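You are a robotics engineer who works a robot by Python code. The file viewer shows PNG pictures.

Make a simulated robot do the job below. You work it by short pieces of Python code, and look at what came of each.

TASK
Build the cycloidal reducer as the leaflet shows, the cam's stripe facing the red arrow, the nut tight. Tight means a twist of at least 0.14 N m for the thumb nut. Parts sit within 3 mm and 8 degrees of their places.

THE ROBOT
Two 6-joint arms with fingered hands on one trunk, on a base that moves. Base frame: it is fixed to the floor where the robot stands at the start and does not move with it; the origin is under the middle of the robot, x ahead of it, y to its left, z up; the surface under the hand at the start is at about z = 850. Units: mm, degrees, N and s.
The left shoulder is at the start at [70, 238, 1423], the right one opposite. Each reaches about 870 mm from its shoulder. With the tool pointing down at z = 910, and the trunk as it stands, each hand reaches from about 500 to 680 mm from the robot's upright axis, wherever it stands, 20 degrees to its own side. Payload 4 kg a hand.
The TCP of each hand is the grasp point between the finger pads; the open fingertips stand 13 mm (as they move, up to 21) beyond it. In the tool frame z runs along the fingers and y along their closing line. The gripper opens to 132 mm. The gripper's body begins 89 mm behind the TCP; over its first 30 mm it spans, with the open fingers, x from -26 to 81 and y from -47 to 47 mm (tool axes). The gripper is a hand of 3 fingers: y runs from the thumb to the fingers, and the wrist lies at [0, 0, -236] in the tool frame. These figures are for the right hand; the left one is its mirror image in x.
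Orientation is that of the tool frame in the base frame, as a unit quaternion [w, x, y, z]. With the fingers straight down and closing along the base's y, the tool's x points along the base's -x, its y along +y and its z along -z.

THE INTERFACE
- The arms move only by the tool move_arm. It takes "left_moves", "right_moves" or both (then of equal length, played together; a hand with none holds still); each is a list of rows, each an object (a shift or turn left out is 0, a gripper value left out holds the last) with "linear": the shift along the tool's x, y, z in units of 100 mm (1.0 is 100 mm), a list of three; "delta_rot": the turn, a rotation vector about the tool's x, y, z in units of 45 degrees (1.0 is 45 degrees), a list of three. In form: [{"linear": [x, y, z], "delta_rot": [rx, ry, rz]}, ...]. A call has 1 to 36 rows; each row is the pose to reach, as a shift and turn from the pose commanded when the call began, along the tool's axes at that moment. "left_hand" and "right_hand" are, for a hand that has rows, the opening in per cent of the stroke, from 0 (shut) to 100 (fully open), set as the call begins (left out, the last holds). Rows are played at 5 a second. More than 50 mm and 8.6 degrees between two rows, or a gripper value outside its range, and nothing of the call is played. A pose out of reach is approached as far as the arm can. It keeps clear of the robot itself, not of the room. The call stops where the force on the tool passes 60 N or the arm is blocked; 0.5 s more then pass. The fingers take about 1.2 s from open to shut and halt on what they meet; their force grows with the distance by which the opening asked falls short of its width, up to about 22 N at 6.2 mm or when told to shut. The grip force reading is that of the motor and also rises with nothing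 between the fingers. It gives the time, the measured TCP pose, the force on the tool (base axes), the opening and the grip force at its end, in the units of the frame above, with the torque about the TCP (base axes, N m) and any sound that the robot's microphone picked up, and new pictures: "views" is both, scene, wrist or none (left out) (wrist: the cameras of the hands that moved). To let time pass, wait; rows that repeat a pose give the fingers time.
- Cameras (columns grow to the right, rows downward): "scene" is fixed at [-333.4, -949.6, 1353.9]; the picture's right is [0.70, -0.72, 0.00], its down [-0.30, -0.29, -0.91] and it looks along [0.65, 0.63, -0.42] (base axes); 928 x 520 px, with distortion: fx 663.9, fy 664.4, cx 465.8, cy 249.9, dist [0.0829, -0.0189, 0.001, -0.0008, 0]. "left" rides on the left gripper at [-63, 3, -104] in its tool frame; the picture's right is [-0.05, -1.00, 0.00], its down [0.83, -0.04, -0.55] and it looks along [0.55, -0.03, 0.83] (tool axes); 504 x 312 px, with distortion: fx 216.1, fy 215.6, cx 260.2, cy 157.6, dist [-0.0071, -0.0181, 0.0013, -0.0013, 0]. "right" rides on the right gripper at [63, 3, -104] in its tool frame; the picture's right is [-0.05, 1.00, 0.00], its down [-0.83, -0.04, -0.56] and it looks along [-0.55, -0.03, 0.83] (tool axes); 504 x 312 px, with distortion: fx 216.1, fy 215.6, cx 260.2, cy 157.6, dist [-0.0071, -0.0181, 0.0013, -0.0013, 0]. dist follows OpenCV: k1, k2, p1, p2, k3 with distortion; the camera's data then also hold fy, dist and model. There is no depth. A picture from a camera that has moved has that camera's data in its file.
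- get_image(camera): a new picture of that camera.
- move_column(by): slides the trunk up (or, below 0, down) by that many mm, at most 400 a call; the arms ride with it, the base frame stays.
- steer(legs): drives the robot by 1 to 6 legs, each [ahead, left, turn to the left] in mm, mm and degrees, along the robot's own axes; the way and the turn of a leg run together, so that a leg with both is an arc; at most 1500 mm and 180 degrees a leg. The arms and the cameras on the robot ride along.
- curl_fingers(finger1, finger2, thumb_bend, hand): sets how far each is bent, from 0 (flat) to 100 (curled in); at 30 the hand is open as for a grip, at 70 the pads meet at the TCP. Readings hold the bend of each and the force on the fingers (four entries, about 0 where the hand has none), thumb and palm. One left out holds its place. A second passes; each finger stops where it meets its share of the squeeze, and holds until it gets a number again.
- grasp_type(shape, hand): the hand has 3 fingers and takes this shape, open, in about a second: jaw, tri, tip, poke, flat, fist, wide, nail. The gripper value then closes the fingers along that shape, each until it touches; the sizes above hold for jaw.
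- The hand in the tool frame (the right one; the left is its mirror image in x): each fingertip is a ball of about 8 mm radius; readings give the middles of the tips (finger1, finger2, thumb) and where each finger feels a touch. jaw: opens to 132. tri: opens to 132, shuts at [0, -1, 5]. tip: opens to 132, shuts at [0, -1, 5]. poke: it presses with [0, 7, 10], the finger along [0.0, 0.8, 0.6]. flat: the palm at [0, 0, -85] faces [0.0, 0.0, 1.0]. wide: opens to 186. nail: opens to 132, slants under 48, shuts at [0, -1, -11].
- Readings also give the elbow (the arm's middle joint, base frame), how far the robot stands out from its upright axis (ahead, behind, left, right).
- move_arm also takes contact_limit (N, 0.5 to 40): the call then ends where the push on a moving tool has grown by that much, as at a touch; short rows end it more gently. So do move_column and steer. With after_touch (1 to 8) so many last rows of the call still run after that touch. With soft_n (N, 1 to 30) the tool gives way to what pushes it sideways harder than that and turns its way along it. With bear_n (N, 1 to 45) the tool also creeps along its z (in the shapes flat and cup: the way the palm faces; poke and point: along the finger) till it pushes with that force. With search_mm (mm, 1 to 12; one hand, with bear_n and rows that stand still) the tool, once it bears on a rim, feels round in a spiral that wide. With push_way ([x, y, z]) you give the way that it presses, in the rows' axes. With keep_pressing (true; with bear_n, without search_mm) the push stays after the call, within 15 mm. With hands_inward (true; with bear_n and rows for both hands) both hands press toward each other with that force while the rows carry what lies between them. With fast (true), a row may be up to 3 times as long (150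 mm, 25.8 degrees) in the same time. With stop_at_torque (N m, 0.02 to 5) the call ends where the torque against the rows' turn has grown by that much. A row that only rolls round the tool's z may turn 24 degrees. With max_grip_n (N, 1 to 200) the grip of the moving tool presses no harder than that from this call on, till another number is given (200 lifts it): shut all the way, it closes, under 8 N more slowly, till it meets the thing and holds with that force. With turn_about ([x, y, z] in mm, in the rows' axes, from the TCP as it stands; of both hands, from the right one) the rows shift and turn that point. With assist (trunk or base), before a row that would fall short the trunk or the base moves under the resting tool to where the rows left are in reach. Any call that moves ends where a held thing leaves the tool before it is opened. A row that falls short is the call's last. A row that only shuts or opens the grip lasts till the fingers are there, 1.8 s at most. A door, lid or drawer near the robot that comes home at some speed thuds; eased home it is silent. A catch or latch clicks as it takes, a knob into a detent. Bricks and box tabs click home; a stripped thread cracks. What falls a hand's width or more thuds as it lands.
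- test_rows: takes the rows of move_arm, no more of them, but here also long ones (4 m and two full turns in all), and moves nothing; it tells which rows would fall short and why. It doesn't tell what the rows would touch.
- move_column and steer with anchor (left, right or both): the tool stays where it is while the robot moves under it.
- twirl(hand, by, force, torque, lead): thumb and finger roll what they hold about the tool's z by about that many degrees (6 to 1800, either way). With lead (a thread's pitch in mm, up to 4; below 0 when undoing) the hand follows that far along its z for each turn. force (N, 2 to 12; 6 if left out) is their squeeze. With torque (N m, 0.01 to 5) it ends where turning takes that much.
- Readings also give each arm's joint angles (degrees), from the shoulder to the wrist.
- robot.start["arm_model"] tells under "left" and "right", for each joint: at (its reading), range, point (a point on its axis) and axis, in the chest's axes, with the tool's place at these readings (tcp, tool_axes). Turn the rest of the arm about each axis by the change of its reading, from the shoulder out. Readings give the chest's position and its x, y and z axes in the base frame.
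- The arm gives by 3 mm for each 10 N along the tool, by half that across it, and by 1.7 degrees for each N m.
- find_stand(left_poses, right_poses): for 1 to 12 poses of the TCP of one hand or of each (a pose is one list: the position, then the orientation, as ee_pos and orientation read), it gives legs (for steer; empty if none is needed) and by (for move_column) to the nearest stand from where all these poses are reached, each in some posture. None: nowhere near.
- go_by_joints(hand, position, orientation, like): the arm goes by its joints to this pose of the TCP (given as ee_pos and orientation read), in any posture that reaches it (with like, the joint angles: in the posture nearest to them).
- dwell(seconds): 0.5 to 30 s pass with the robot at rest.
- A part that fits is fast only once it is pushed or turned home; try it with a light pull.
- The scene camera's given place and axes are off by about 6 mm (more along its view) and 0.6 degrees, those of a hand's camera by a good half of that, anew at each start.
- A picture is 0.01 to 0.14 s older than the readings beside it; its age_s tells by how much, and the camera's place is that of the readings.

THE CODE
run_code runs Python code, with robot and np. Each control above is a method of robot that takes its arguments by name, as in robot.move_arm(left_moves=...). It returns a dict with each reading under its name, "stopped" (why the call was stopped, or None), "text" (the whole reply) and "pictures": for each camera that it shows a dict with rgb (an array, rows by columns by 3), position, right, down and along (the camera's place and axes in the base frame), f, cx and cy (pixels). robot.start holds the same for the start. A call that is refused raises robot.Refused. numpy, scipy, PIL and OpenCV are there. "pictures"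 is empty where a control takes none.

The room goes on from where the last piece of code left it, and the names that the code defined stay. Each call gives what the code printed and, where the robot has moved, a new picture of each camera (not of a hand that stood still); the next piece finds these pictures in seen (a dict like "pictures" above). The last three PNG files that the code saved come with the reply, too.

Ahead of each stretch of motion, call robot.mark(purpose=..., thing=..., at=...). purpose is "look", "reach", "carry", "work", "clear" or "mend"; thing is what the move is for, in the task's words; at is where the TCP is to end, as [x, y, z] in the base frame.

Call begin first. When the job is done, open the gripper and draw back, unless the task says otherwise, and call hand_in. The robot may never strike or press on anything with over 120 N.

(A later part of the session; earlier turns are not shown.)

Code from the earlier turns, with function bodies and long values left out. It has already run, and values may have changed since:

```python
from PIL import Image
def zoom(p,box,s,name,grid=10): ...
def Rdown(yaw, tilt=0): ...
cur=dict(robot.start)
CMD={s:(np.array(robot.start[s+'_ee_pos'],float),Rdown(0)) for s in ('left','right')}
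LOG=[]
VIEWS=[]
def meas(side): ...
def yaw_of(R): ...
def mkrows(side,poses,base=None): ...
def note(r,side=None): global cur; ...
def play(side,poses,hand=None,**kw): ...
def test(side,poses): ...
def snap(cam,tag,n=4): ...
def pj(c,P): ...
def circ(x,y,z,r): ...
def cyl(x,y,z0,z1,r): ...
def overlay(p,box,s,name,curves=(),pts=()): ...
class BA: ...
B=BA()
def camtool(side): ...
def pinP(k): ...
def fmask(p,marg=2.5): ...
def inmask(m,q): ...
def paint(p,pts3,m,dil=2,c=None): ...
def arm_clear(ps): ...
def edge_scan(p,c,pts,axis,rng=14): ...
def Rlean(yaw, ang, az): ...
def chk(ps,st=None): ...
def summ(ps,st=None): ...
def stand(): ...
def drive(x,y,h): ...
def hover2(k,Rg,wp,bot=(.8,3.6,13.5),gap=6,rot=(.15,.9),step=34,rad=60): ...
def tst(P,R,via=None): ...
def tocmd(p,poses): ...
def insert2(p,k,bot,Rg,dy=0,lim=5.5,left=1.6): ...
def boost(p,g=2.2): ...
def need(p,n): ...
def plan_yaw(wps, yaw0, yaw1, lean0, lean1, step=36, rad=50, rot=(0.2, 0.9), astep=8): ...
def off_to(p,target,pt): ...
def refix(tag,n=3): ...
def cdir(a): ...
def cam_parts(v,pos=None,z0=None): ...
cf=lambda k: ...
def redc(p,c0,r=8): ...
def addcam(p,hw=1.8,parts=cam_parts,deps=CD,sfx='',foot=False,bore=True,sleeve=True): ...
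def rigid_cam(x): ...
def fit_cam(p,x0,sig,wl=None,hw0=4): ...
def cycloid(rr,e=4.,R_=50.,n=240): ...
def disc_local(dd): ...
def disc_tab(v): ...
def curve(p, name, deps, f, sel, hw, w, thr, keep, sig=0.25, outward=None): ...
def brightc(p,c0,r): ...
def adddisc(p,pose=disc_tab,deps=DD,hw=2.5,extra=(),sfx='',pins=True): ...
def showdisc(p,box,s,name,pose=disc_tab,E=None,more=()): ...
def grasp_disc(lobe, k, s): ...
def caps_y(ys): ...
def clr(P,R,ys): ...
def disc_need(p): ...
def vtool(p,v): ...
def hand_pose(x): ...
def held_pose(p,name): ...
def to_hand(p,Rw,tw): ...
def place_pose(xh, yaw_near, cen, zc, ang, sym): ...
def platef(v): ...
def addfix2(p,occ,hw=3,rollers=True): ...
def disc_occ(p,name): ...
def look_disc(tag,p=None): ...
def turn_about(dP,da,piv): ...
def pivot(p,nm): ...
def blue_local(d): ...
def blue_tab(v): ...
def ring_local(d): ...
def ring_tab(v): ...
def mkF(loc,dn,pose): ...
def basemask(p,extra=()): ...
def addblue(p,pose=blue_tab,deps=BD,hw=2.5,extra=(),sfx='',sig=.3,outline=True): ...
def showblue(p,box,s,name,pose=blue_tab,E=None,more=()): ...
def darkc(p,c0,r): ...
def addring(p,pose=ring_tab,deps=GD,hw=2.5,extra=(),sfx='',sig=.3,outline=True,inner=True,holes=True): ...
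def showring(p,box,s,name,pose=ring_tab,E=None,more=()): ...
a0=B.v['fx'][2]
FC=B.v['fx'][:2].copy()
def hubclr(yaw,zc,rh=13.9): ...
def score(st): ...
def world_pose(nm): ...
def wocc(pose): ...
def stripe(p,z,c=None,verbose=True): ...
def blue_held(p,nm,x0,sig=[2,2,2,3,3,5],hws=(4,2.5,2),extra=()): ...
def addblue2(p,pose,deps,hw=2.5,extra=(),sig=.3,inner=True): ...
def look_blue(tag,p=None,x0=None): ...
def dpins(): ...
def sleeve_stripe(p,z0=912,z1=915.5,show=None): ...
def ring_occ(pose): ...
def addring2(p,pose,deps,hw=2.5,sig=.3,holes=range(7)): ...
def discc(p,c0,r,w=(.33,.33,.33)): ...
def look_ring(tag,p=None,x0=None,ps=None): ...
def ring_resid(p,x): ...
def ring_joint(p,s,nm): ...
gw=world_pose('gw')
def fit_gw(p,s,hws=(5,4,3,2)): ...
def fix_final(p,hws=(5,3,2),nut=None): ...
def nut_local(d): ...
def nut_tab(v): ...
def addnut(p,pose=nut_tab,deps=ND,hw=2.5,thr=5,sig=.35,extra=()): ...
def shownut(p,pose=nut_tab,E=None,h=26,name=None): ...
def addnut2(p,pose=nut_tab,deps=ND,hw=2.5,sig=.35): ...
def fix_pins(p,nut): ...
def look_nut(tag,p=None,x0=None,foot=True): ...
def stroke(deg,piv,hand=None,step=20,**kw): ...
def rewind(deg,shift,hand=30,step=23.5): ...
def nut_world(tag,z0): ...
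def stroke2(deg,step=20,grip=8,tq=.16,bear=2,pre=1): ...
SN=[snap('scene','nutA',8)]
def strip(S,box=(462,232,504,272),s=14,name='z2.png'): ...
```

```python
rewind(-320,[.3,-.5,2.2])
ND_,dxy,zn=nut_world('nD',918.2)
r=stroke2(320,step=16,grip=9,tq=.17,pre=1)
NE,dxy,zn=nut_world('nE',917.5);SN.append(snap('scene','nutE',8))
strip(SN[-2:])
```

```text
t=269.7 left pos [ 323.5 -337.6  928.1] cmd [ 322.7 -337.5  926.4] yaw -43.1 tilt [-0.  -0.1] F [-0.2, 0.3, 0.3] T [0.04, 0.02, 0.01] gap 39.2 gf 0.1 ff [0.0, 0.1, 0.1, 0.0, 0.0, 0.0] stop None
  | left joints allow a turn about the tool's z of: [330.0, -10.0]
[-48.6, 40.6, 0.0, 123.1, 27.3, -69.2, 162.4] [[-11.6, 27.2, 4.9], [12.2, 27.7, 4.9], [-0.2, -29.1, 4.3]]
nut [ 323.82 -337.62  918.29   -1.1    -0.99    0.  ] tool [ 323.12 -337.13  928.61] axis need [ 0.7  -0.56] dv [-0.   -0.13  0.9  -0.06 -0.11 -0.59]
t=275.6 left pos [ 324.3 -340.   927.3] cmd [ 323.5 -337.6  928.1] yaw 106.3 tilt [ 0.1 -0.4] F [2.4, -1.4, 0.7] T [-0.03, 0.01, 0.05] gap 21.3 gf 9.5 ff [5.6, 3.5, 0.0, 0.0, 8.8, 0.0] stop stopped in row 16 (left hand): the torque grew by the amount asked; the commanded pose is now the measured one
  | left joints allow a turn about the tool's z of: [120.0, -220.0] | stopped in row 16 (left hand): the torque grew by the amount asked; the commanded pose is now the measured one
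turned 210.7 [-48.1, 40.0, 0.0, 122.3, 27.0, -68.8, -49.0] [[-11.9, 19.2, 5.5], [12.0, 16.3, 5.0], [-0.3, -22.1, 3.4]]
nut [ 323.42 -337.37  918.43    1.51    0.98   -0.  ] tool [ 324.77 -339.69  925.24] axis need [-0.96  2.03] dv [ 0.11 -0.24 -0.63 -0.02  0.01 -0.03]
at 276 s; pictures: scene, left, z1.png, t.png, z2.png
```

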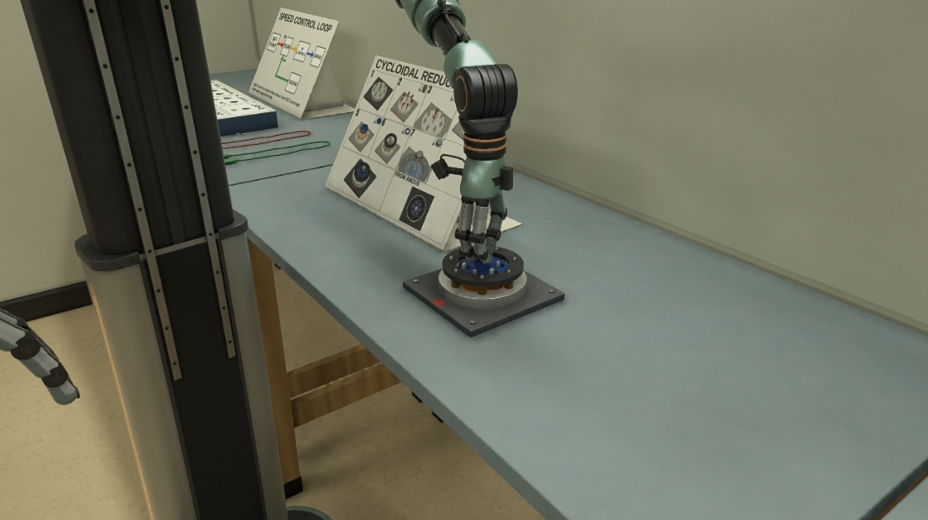

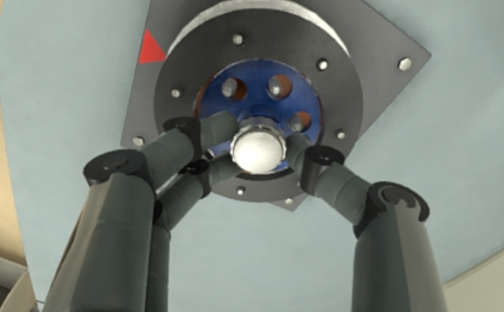

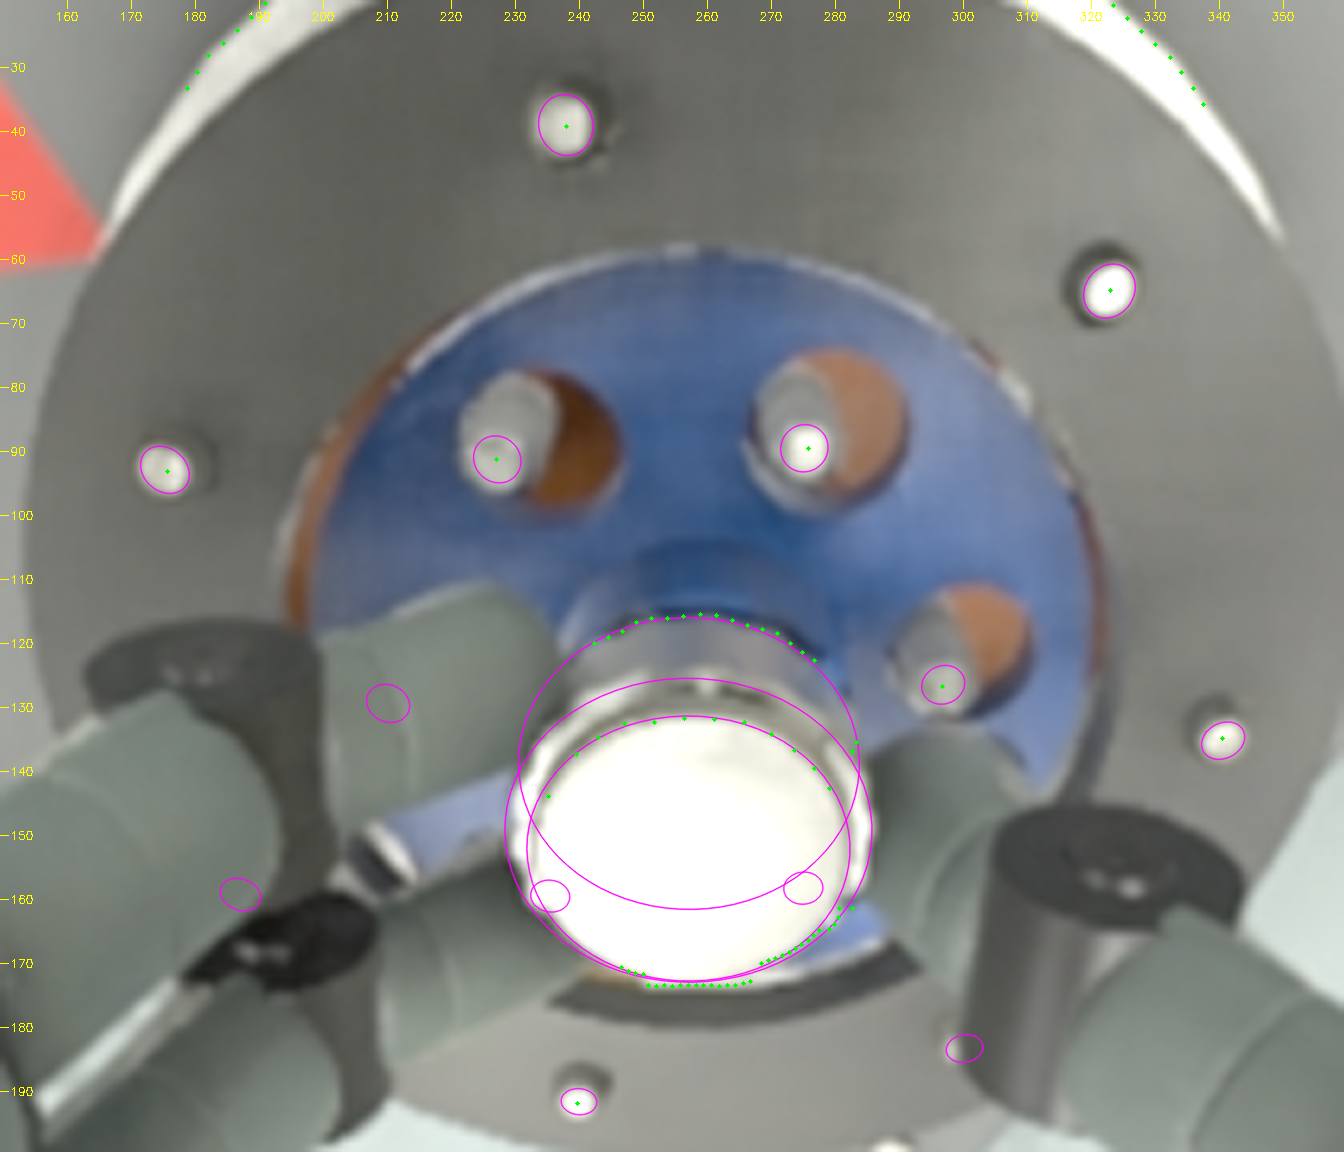

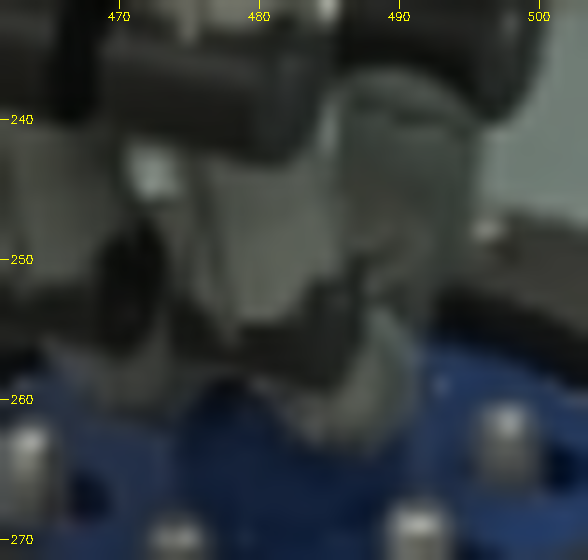

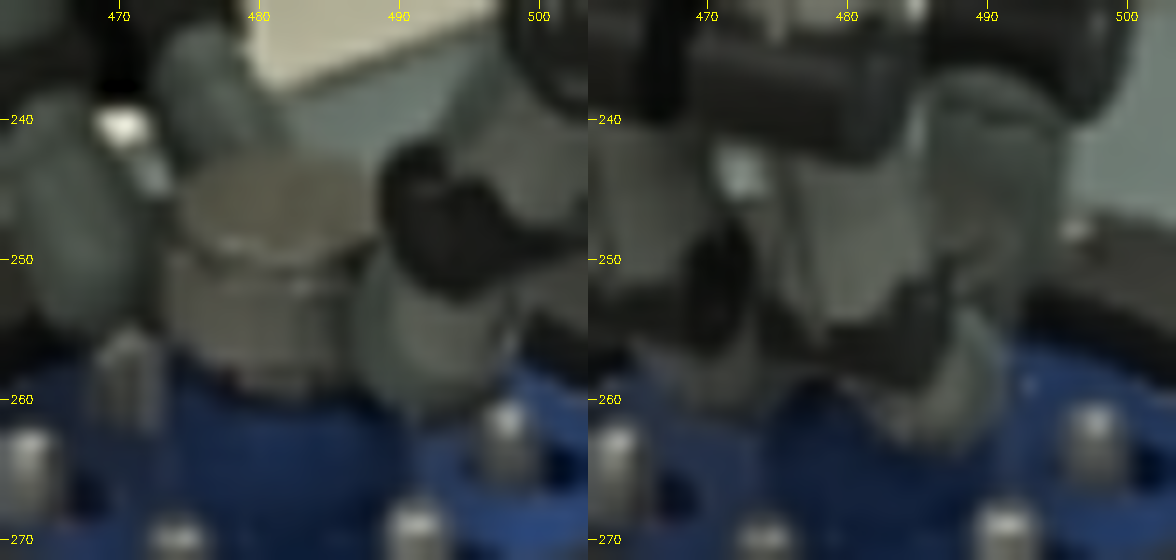

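```python
y0=yaw_of(meas('left')[1])
rows=[dict(linear=[0,0,0],delta_rot=[0,0,float(x/45)]) for x in np.arange(0,31,2.)]
r=robot.move_arm(left_moves=rows,left_hand=0.,max_grip_n=12,stop_at_torque=.18);note(r,'left');P,R=meas('left');CMD['left']=(P,Rdown(yaw_of(R)))
print('turned',round(y0-yaw_of(R),1),cur['left_fingertips']);print(r['text'])
```

```text
t=280.4 left pos [ 322.5 -342.6  925. ] cmd [ 324.3 -340.   927.3] yaw 76.5 tilt [ 0.1 -0.7] F [-0.1, -5.0, -0.3] T [-0.01, 0.0, 0.17] gap 20.4 gf 12.0 ff [8.6, 4.1, 0.0, 0.0, 10.4, 0.0] stop None
  | left joints allow a turn about the tool's z of: [90.0, -250.0]
turned 29.7 [[-12.1, 20.7, 5.8], [11.9, 13.7, 4.8], [-0.3, -19.0, 4.9]]
time_s: 280.4
left_ee_pos: [322.5, -342.6, 925.0]
left_orientation: [-0.003, -0.619, 0.785, -0.005]
left_force: [-0.1, -5.0, -0.3]
left_wrist_torque: [-0.01, 0.0, 0.17]
left_finger_gap: 20.4
left_gripper_force: 12.0
left_shape: tip
left_bend: [63.0, 66.0, 64.0]
left_finger forces: [8.6, 4.1, 0.0, 0.0, 10.4, 0.0]
left_fingertips: [[-12.1, 20.7, 5.8], [11.9, 13.7, 4.8], [-0.3, -19.0, 4.9]]
left_touch: [[-9.2, 15.1, 4.9], [6.7, 10.7, 4.7], [-1.3, -12.5, 3.8]]
left_joint angles: [-47.9, 39.7, 0.0, 122.3, 26.8, -68.7, -78.9]
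left_elbow: [430.1, -70.4, 1297.1]
right_ee_pos: [-322.5, -412.6, 1032.5]
right_orientation: [-0.001, 0.726, 0.688, 0.0]
right_force: [0.4, -0.2, -0.5]
right_wrist_torque: [-0.01, -0.01, 0.02]
right_finger_gap: 131.9
right_gripper_force: 0.1
right_shape: jaw
right_bend: [30.0, 30.0, 30.0]
right_finger forces: [0.0, 0.1, 0.0, 0.0, 0.0, 0.1]
right_fingertips: [[12.0, 73.8, 4.6], [-12.0, 74.0, 4.7], [0.3, -75.7, 4.3]]
right_joint angles: [-22.4, 23.6, 0.0, 132.6, 22.8, -107.1, -73.5]
right_elbow: [-383.3, -107.9, 1205.0]
left joints allow a turn about the tool's z of: [90.0, -250.0]
trunk travel left (down, up): [-931.0, 9.0]
robot x, y, heading: [-20.0, -143.4, -93.2]
stands out: [334.0, 252.0, 520.0, 434.0]
chest position: [-17.2, -144.3, 1485.3]
chest axes: [[-0.0534, -0.9986, -0.0013], [0.9986, -0.0534, -0.0005], [0.0004, -0.0013, 1.0]]
at 280 s; pictures: scene, left
```

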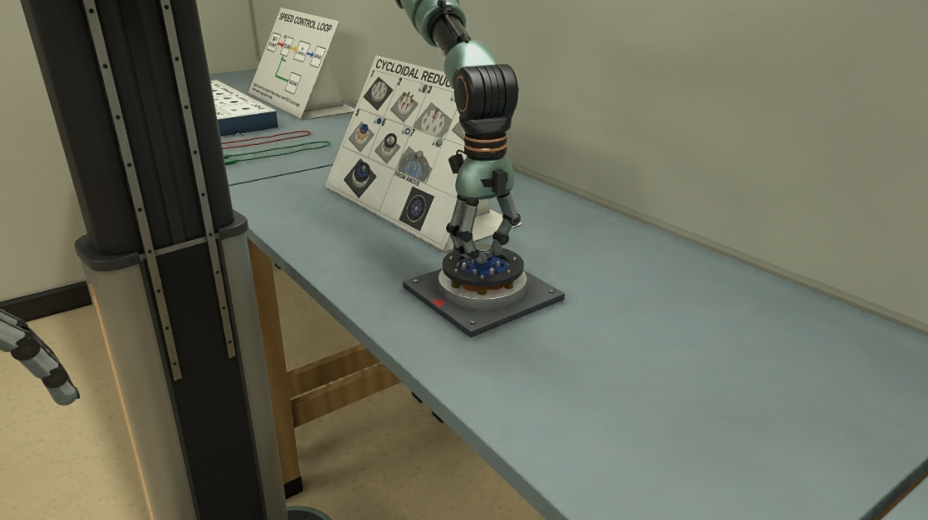

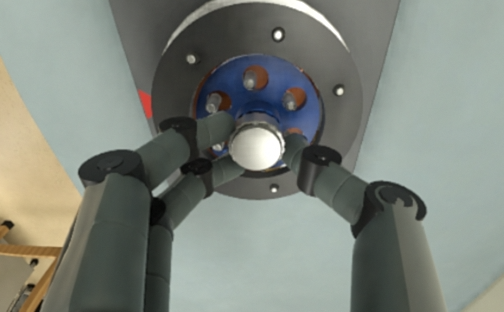

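```python
Ts=[];Fs=[]
for i in range(10):
    q=robot.get_image(camera='left')
    if 'left_wrist_torque' in q: Ts.append(q['left_wrist_torque']);Fs.append(q['left_force'])
print(q.keys() if not Ts else (q.get('time_s'),np.array(Ts)[:,2],np.mean(Ts,0).round(3),np.mean(Fs,0).round(2)))
fr=[l['left_wrist_torque'][2] for l in LOG[-60:] if 'left_wrist_torque' in l and l.get('left_gripper_force',1)<.5];print('free torque z mean,sd',np.mean(fr).round(3),np.std(fr).round(3),len(fr))
NF,dxy,zn=nut_world('nF',917.5);SN.append(snap('scene','nutF',8));strip(SN[-3:],s=11)
```

```text
dict_keys(['stopped', 'text', 'taken', 'pictures'])
free torque z mean,sd 0.002 0.023 22
nut [ 3.2340e+02 -3.3752e+02  9.1782e+02  2.3800e+00  6.0000e-01 -0.0000e+00] tool [ 323.87 -342.21  925.23] axis need [-0.05  4.55] dv [ 0.65  0.23 -0.03  0.01 -0.01  0.28]
at 280 s; pictures: z1.png, t.png, z2.png
```

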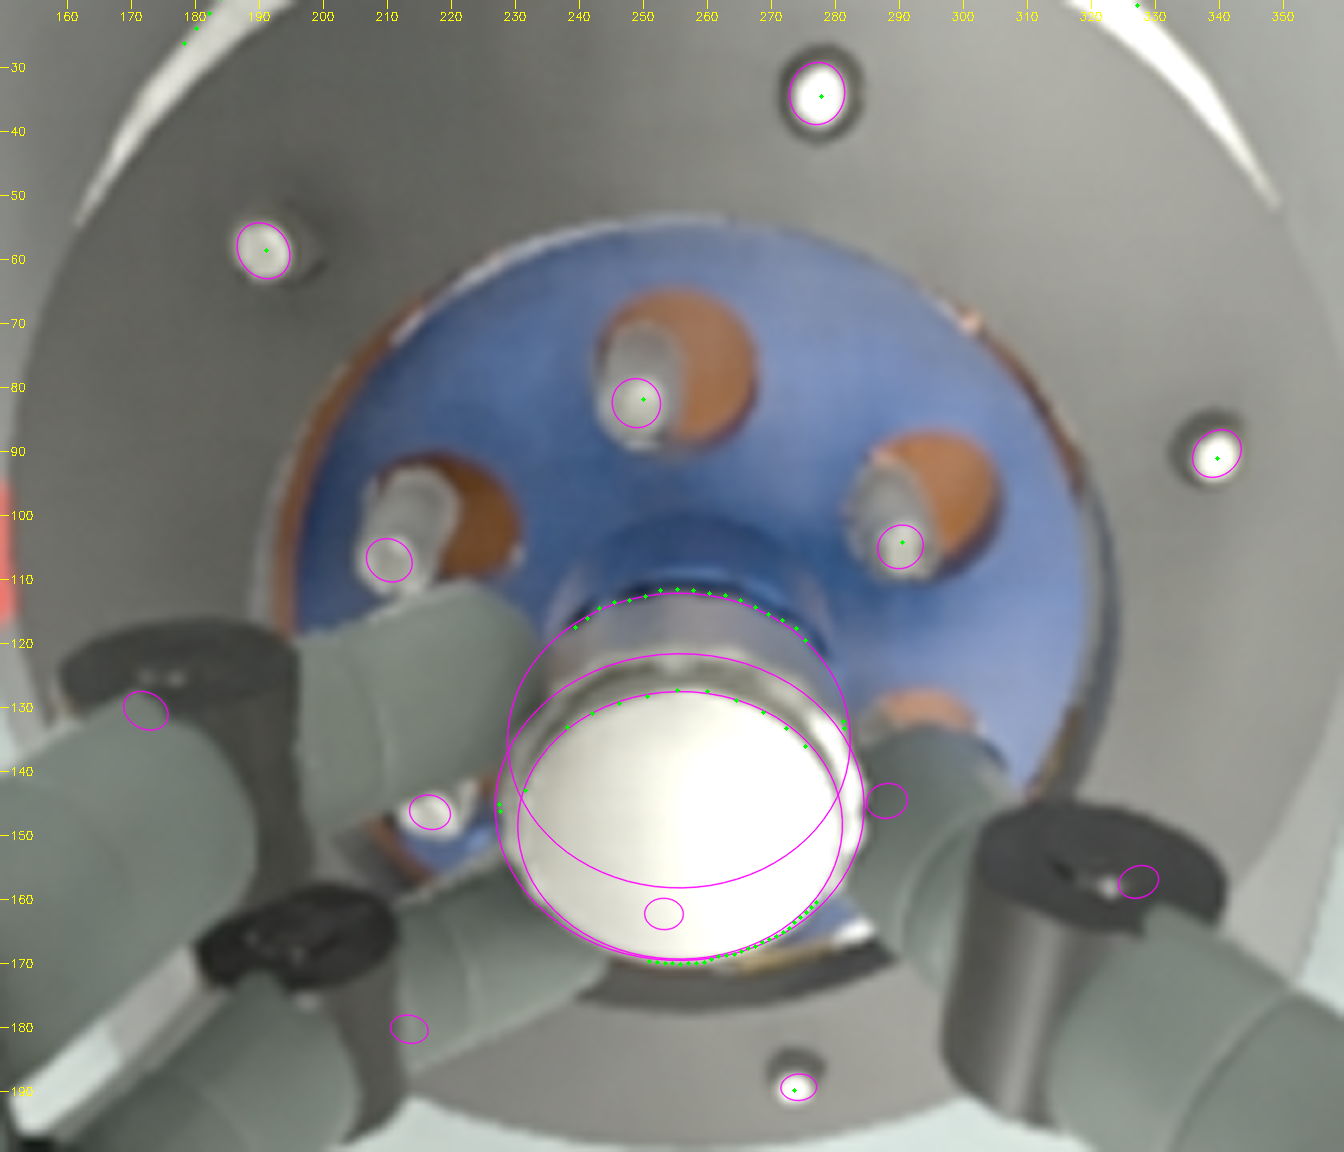

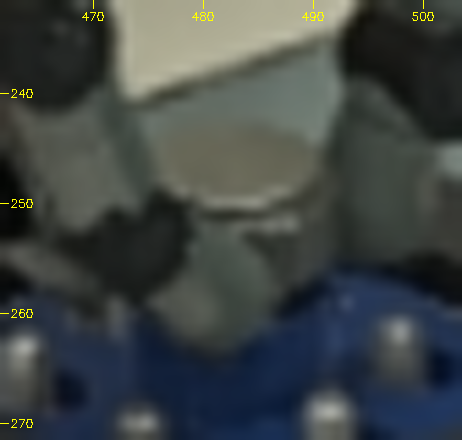

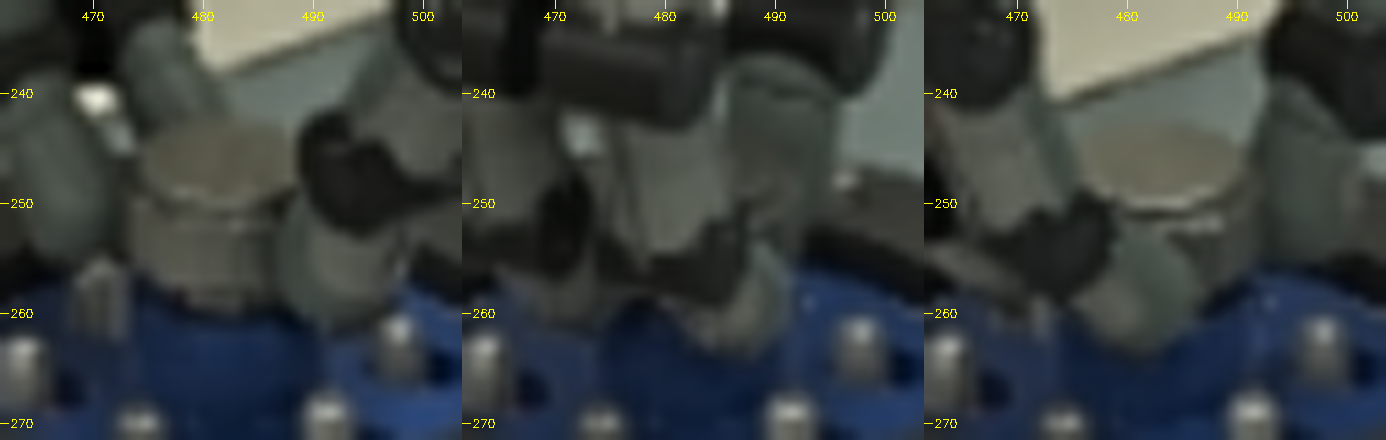

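```python
R0=CMD['left'][1];lin=(R0.T@np.array([-.6,1.9,1.6])/100).tolist()
r=robot.move_arm(left_moves=[dict(linear=[0,0,0],delta_rot=[0,0,0]),dict(linear=lin,delta_rot=[0,0,-8/45]),dict(linear=lin,delta_rot=[0,0,-28/45]),dict(linear=lin,delta_rot=[0,0,-40/45])],left_hand=28.)
note(r,'left');P,R=meas('left');CMD['left']=(P,Rdown(yaw_of(R)))
NG,dxy,zn=nut_world('nG',917.5)
```

```text
t=282.8 left pos [ 322.1 -337.4  928.3] cmd [ 322.5 -342.6  925. ] yaw 116.0 tilt [ 0.2 -0.3] F [-0.3, 0.3, 0.5] T [-0.02, 0.04, -0.05] gap 36.3 gf 0.0 ff [0.0, 0.0, 0.1, 0.0, 0.1, 0.1] stop None
  | left joints allow a turn about the tool's z of: [130.0, -210.0]
nut [ 324.05 -337.77  916.93    2.41    1.44    0.  ] tool [ 322.98 -336.94  927.2 ] axis need [ 0.82 -0.73] dv [ 0.69  0.18 -0.62 -0.14  0.01 -0.51]
at 283 s; pictures: scene, left, z1.png
```

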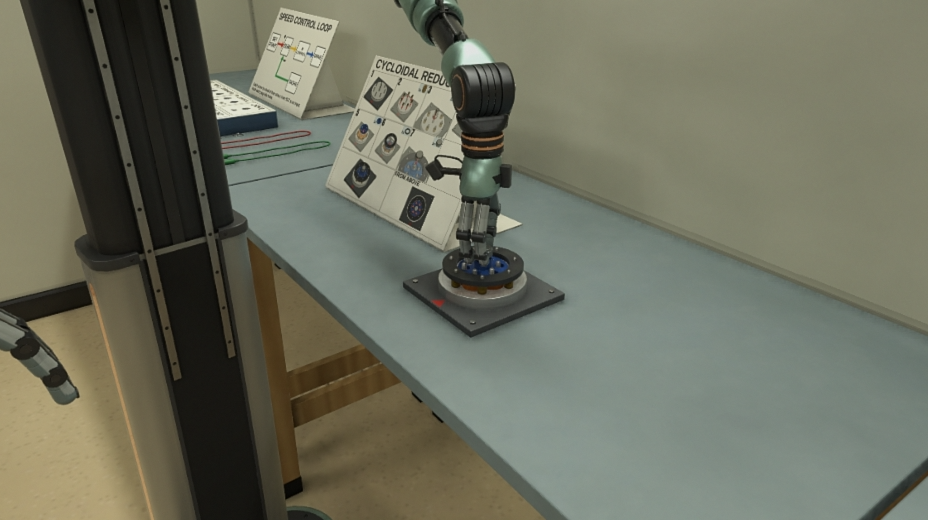

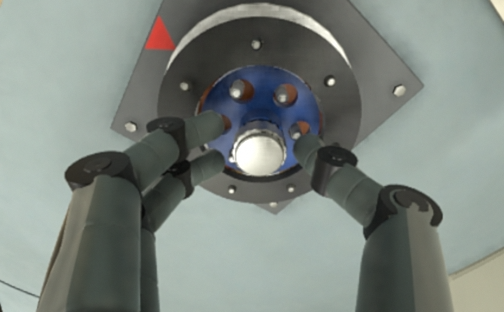

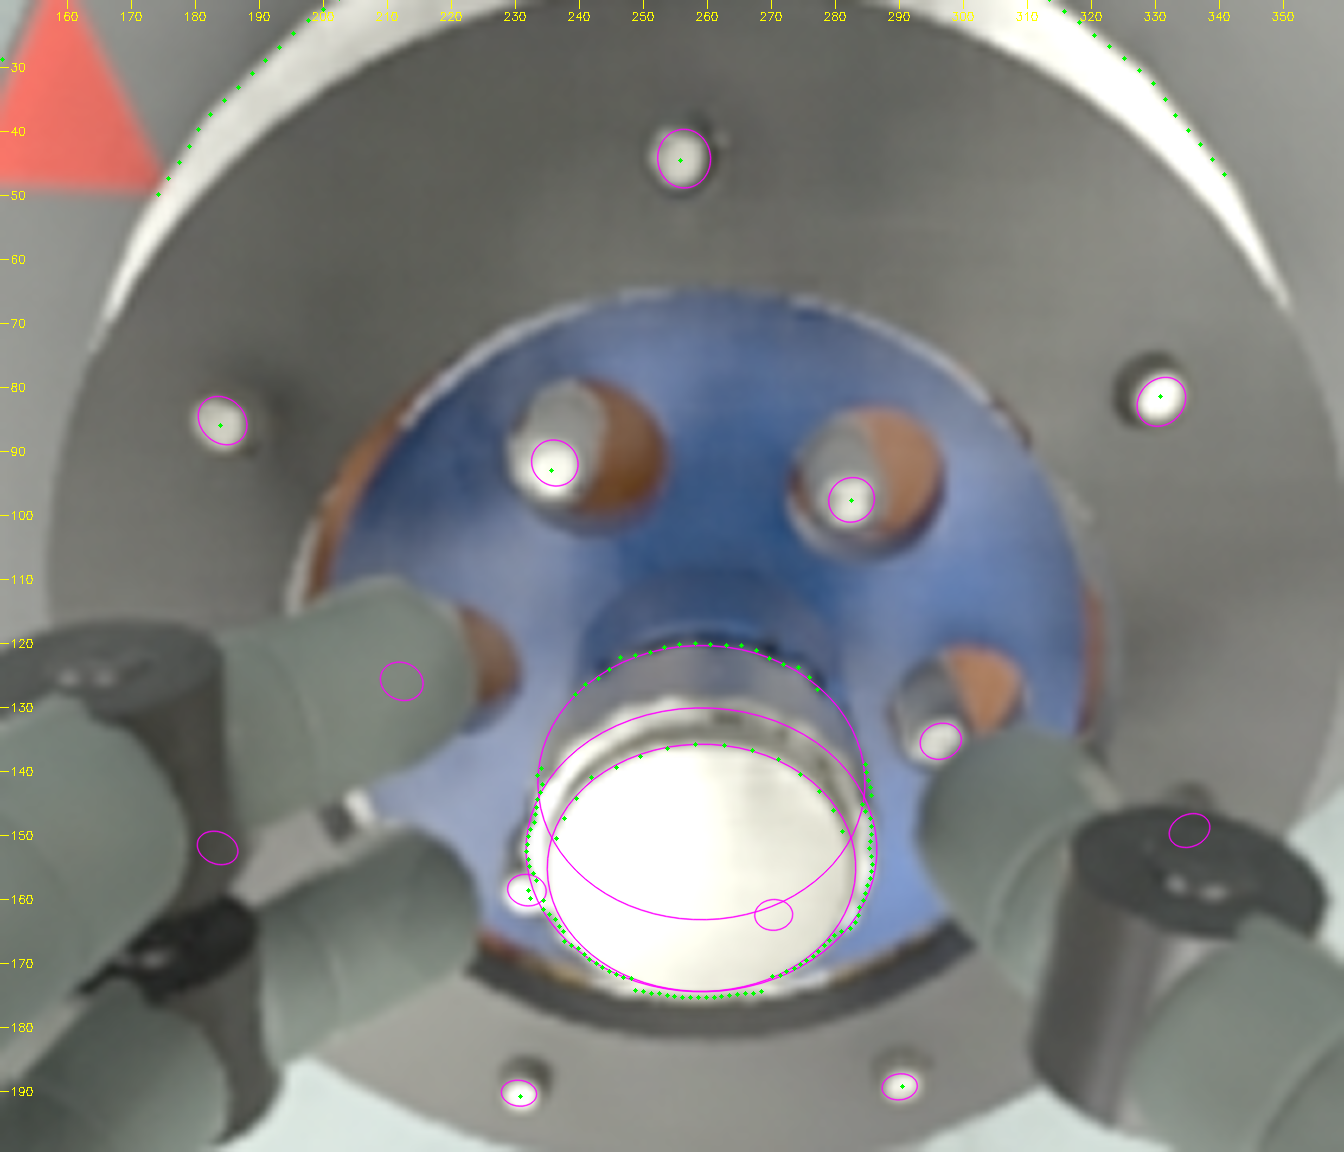

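```python
y0=yaw_of(meas('left')[1])
rows=[dict(linear=[0,0,0],delta_rot=[0,0,float(x/45)]) for x in np.r_[0,0,np.arange(3,31,3.)]]
r=robot.move_arm(left_moves=rows,left_hand=0.,max_grip_n=16,stop_at_torque=.22);note(r,'left');P,R=meas('left');CMD['left']=(P,Rdown(yaw_of(R)))
print('turned',round(y0-yaw_of(R),1),cur['left_fingertips'])
```

```text
t=286.7 left pos [ 323.7 -336.9  927. ] cmd [ 322.1 -337.4  928.3] yaw 98.8 tilt [ 0.  -0.3] F [0.6, -0.6, -0.4] T [-0.04, 0.0, 0.12] gap 22.6 gf 16.6 ff [6.8, 9.9, 0.1, 0.0, 15.1, 0.0] stop stopped in row 9 (left hand): the torque grew by the amount asked; the commanded pose is now the measured one
  | left joints allow a turn about the tool's z of: [110.0, -220.0] | stopped in row 9 (left hand): the torque grew by the amount asked; the commanded pose is now the measured one
turned 17.2 [[-12.2, 16.9, 5.0], [11.8, 17.0, 4.7], [-0.1, -19.9, 3.7]]
at 287 s; pictures: scene, left
```

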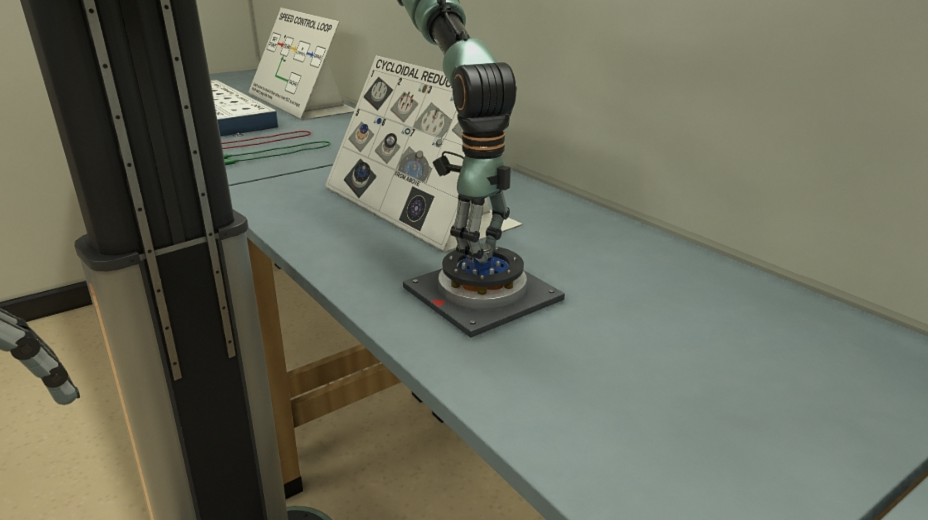

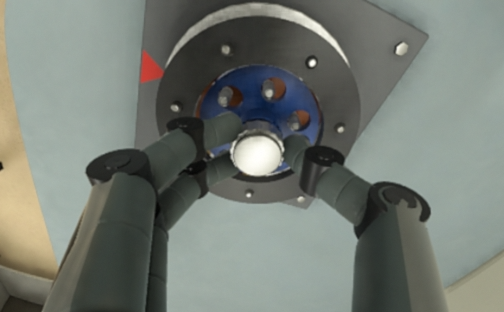

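```python
P,R=meas('left');CMD['left']=(P,R);P0=P.copy();y0=yaw_of(R)
for Pe in ([175,-365,922],[180,-385,920],[175,-420,922]):
    Pe=np.array(Pe,float);ye=np.degrees(np.arctan2(*(Pe[:2]-FC)[::-1]))%360
    ps=plan_yaw([P0+[0,0,38],np.r_[Pe[:2]*.8+P0[:2]*.2,962],Pe],y0,ye,(0,0),(0,0),step=30,rad=25,rot=(.15,.95),astep=8)
    ps=[(P0,Rdown(y0))]+ps
    o=summ(ps);test('left',ps);Rr=Rdown(ye);ct=camtool('left');cc=(Pe+Rr@ct[0],ct[1]@Rr.T,ct[2],ct[3]);S_=np.r_[FC+7.8*cdir(a0-4.5),912.4];v_=cc[0]-S_
    print(Pe,round(ye),'uv',pj(cc,S_).round(),'elev',np.degrees(np.arctan2(v_[2],np.hypot(*v_[:2]))).round(1),len(ps),o[-1])
```

```text
none [] min arm-leaflet,hand-leaflet,wrist-wall,hand-wall [181, 130, 427, 362] jmin [-50 -11 122  -9 -91 -57] jmax [-37  46 131  29 -70   8]
left hand would fall short: row 15, 16, 17 (row 15: the arm would meet the robot's body; short by 4.0 mm and 2.0 degrees; no clear posture reaches the last pose from here; it does with the base -100.0 mm ahead and 0.0 to the left; it does with the tool turned by [15.0, 3.0, 0.0] degrees about the base axes; with assist the robot looks for a place from which the rows are in reach)
left fingertips at the last pose, as now bent (base frame): [[166.0, -383.0, 917.0], [190.0, -379.0, 917.0], [171.0, -344.0, 918.0]]
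[ 175. -365.  922.] 190 uv [255. 275.] elev 27.6 17 (318, 252, 569, 525, [-37, -11, 122, -9, -85, 7])
none [] min arm-leaflet,hand-leaflet,wrist-wall,hand-wall [181, 130, 427, 362] jmin [-50  -9 120  -8 -93 -57] jmax [-33  46 131  29 -70  17]
every row is in reach
left fingertips at the last pose, as now bent (base frame): [[174.0, -404.0, 915.0], [196.0, -397.0, 915.0], [174.0, -365.0, 916.0]]
[ 180. -385.  920.] 198 uv [256. 278.] elev 27.1 20 (325, 262, 561, 511, [-33, -9, 120, -8, -87, 17])
none [] min arm-leaflet,hand-leaflet,wrist-wall,hand-wall [181, 130, 427, 362] jmin [-50  -9 116  -8 -95 -57] jmax [-27  46 130  29 -70  28]
every row is in reach
left fingertips at the last pose, as now bent (base frame): [[172.0, -440.0, 917.0], [193.0, -428.0, 917.0], [165.0, -402.0, 918.0]]
[ 175. -420.  922.] 209 uv [256. 286.] elev 25.5 20 (340, 294, 560, 503, [-27, -9, 116, -8, -90, 28])
at 287 s; pictures: scene
```

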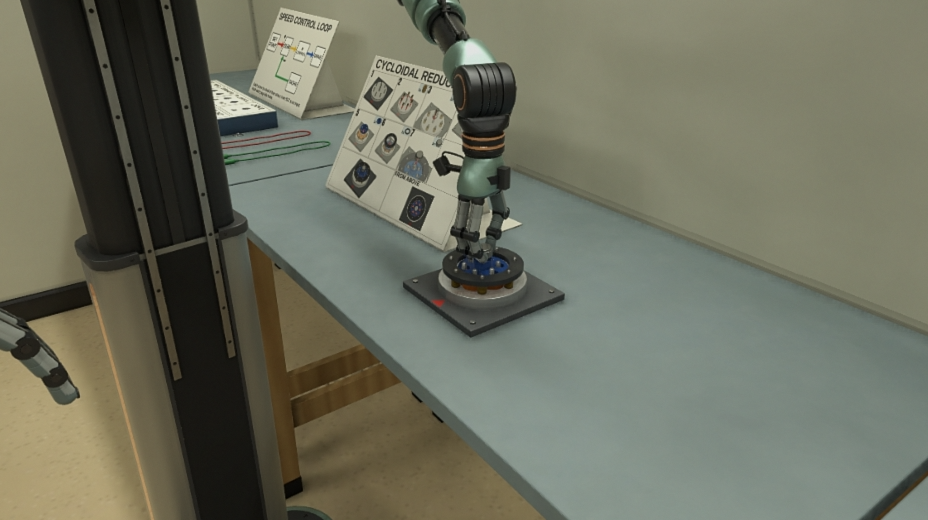

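```python
Pe=np.array([184,-396,908.]);ye=202.
ps=plan_yaw([P0+[0,0,38],np.r_[Pe[:2]*.8+P0[:2]*.2,962],Pe],y0,ye,(0,0),(0,0),step=30,rad=25,rot=(.15,.95),astep=8)
ps=[CMD['left']]+ps
txt=robot.test_rows(left_moves=mkrows('left',ps))['text'];print(txt)
if txt.startswith('every row'):
    robot.mark(purpose='clear',thing='thumb nut',at=Pe.tolist())
    play('left',ps,hand=100,max_grip_n=200)
    FE=snap('left','final',16);SE=snap('scene','final',12)
    zoom(boost(FE),(180,215,335,312),9,'z1.png');zoom(SE,(415,225,555,325),9,'z2.png')
```

```text
every row is in reach
left fingertips at the last pose, as now bent (base frame): [[179.0, -415.0, 903.0], [201.0, -407.0, 903.0], [176.0, -377.0, 904.0]]
t=293.3 left pos [ 183.  -396.4  909.3] cmd [ 184. -396.  908.] yaw -158.4 tilt [ 0.1 -0.1] F [-0.6, 0.2, 0.8] T [-0.01, -0.02, -0.02] gap 131.1 gf 0.1 ff [0.0, 0.0, 0.0, 0.0, 0.1, 0.0] stop None
  | left joints allow a turn about the tool's z of: [190.0, -150.0]
at 293 s; pictures: scene, left, z1.png, z2.png
```

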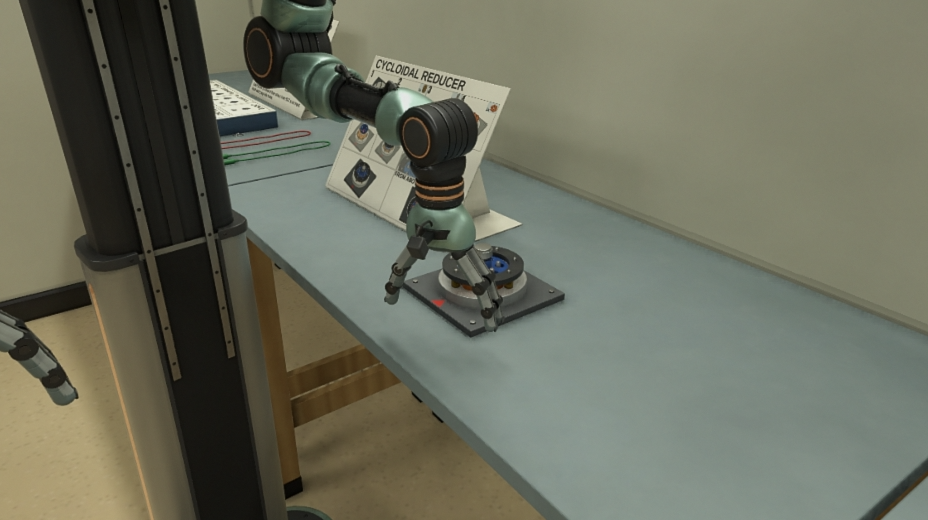

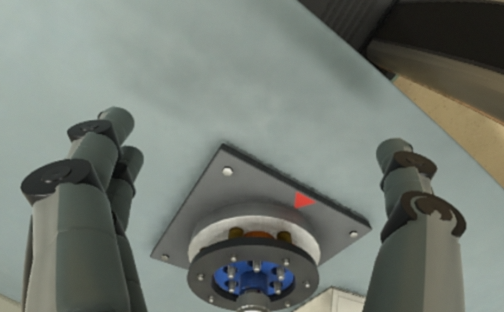

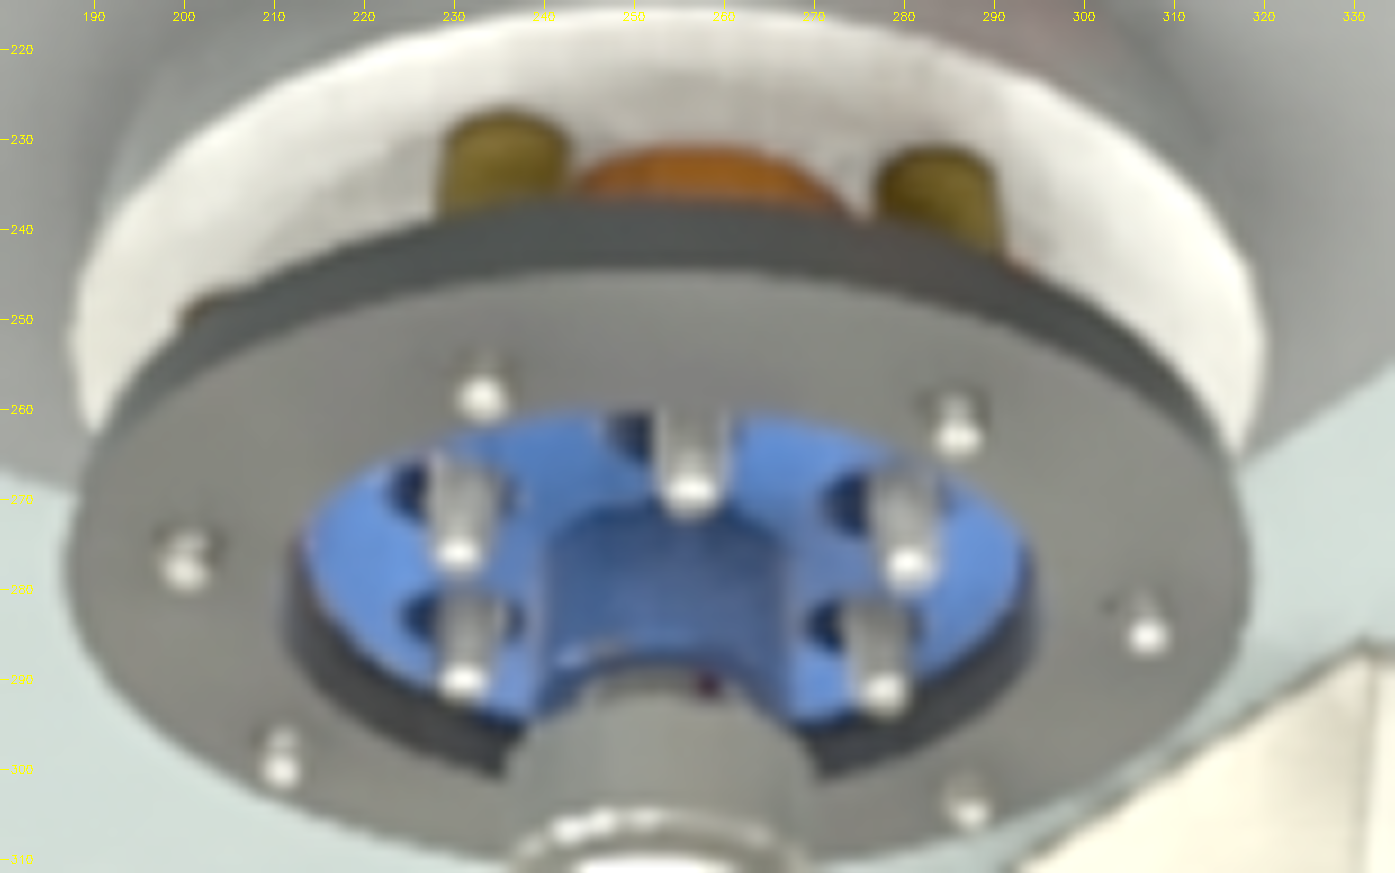

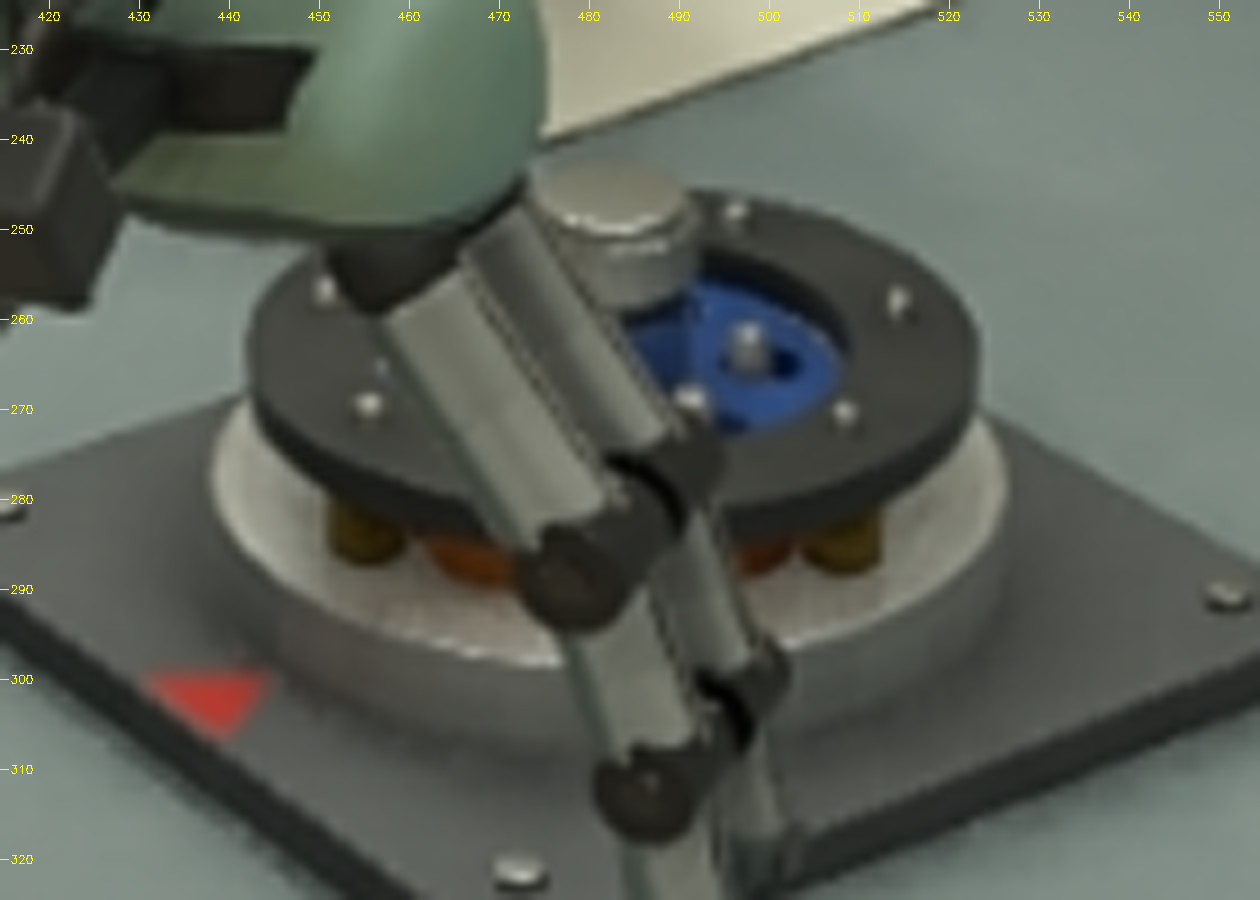

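```python
nutc=cyl(*FC,916.7,929.5,15);p=FE
Rd,td=world_pose('dw')(B.v);DT=disc_local(B.v['dd'])['pint']@Rd.T+td
for it in range(3):
    c=B.cam(p);m=paint(p,nutc,np.zeros((312,504),np.uint8),2,c);res=[]
    for k,X in enumerate([pinP(k) for k in range(7)]+list(DT)):
        uv=pj(c,X)
        if uv[1]<307 and not inmask(m,uv[None])[0]:
            cc=brightc(p,uv,2.0);res.append((k,(cc-uv).round(2).tolist()))
            if k<7: B.pt(p,'ptop%d'%k,[],lambda v,X=X:X,cc,.25)
    addfix2(p,ring_occ(gw)+[nutc],3,rollers=False);B.solve([B.vi(p),'b'+B.vi(p)],it=4)
print(B.v[B.vi(p)].round(2),res)
c=B.cam(p);an,prof=sleeve_stripe(p,911.9,913.2)
print(np.c_[an,prof.T][::8].round(0).astype(int).tolist())
overlay(boost(p),(238,280,270,300),36,'z1.png',[pj(c,circ(*FC,911.4,7.8)),pj(c,circ(*FC,916.7,14.8))],[pj(c,np.r_[FC+7.8*cdir(a0+k),912.5]) for k in(-8,0,8)])
S0_=VIEWS[0];df=np.abs(SE['f32']-S0_['f32']).mean(2) if 'f32' in S0_ else None
Image.fromarray(np.concatenate([S0_['rgb'][:330,180:640],SE['rgb'][:330,180:640]],1)).resize((1472,528)).save('z2.png')
```

```text
[-0.07  0.91 -0.44 -0.04  0.11  0.02] [(0, [-0.0, 0.31]), (1, [0.01, -0.03]), (2, [-0.04, 0.03]), (3, [0.22, -0.07]), (5, [0.1, 0.73]), (6, [-0.29, -0.05]), (7, [-0.44, -0.49]), (8, [-0.58, -0.46]), (9, [-0.08, -0.33]), (11, [-0.52, -0.38]), (12, [-0.21, -0.32])]
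final left stripe by redness -18.4 by darkness -4.0
[[-60, 86, 88, 85], [-56, 83, 85, 83], [-52, 79, 81, 81], [-48, 75, 77, 78], [-44, 72, 74, 76], [-40, 68, 71, 74], [-36, 65, 68, 72], [-32, 62, 64, 70], [-28, 58, 60, 66], [-24, 53, 54, 62], [-20, 47, 47, 56], [-16, 40, 39, 48], [-12, 33, 30, 40], [-8, 29, 24, 35], [-4, 27, 22, 33], [0, 30, 25, 35], [4, 34, 31, 40], [8, 39, 37, 45], [12, 42, 42, 49], [16, 44, 45, 51], [20, 45, 47, 52], [24, 45, 48, 53], [28, 46, 49, 53], [32, 46, 49, 54], [36, 46, 49, 54], [40, 46, 50, 54], [44, 46, 50, 54], [48, 47, 50, 54], [52, 49, 51, 55], [56, 49, 52, 56], [60, 49, 52, 56]]
at 293 s; pictures: z1.png, z2.png
```

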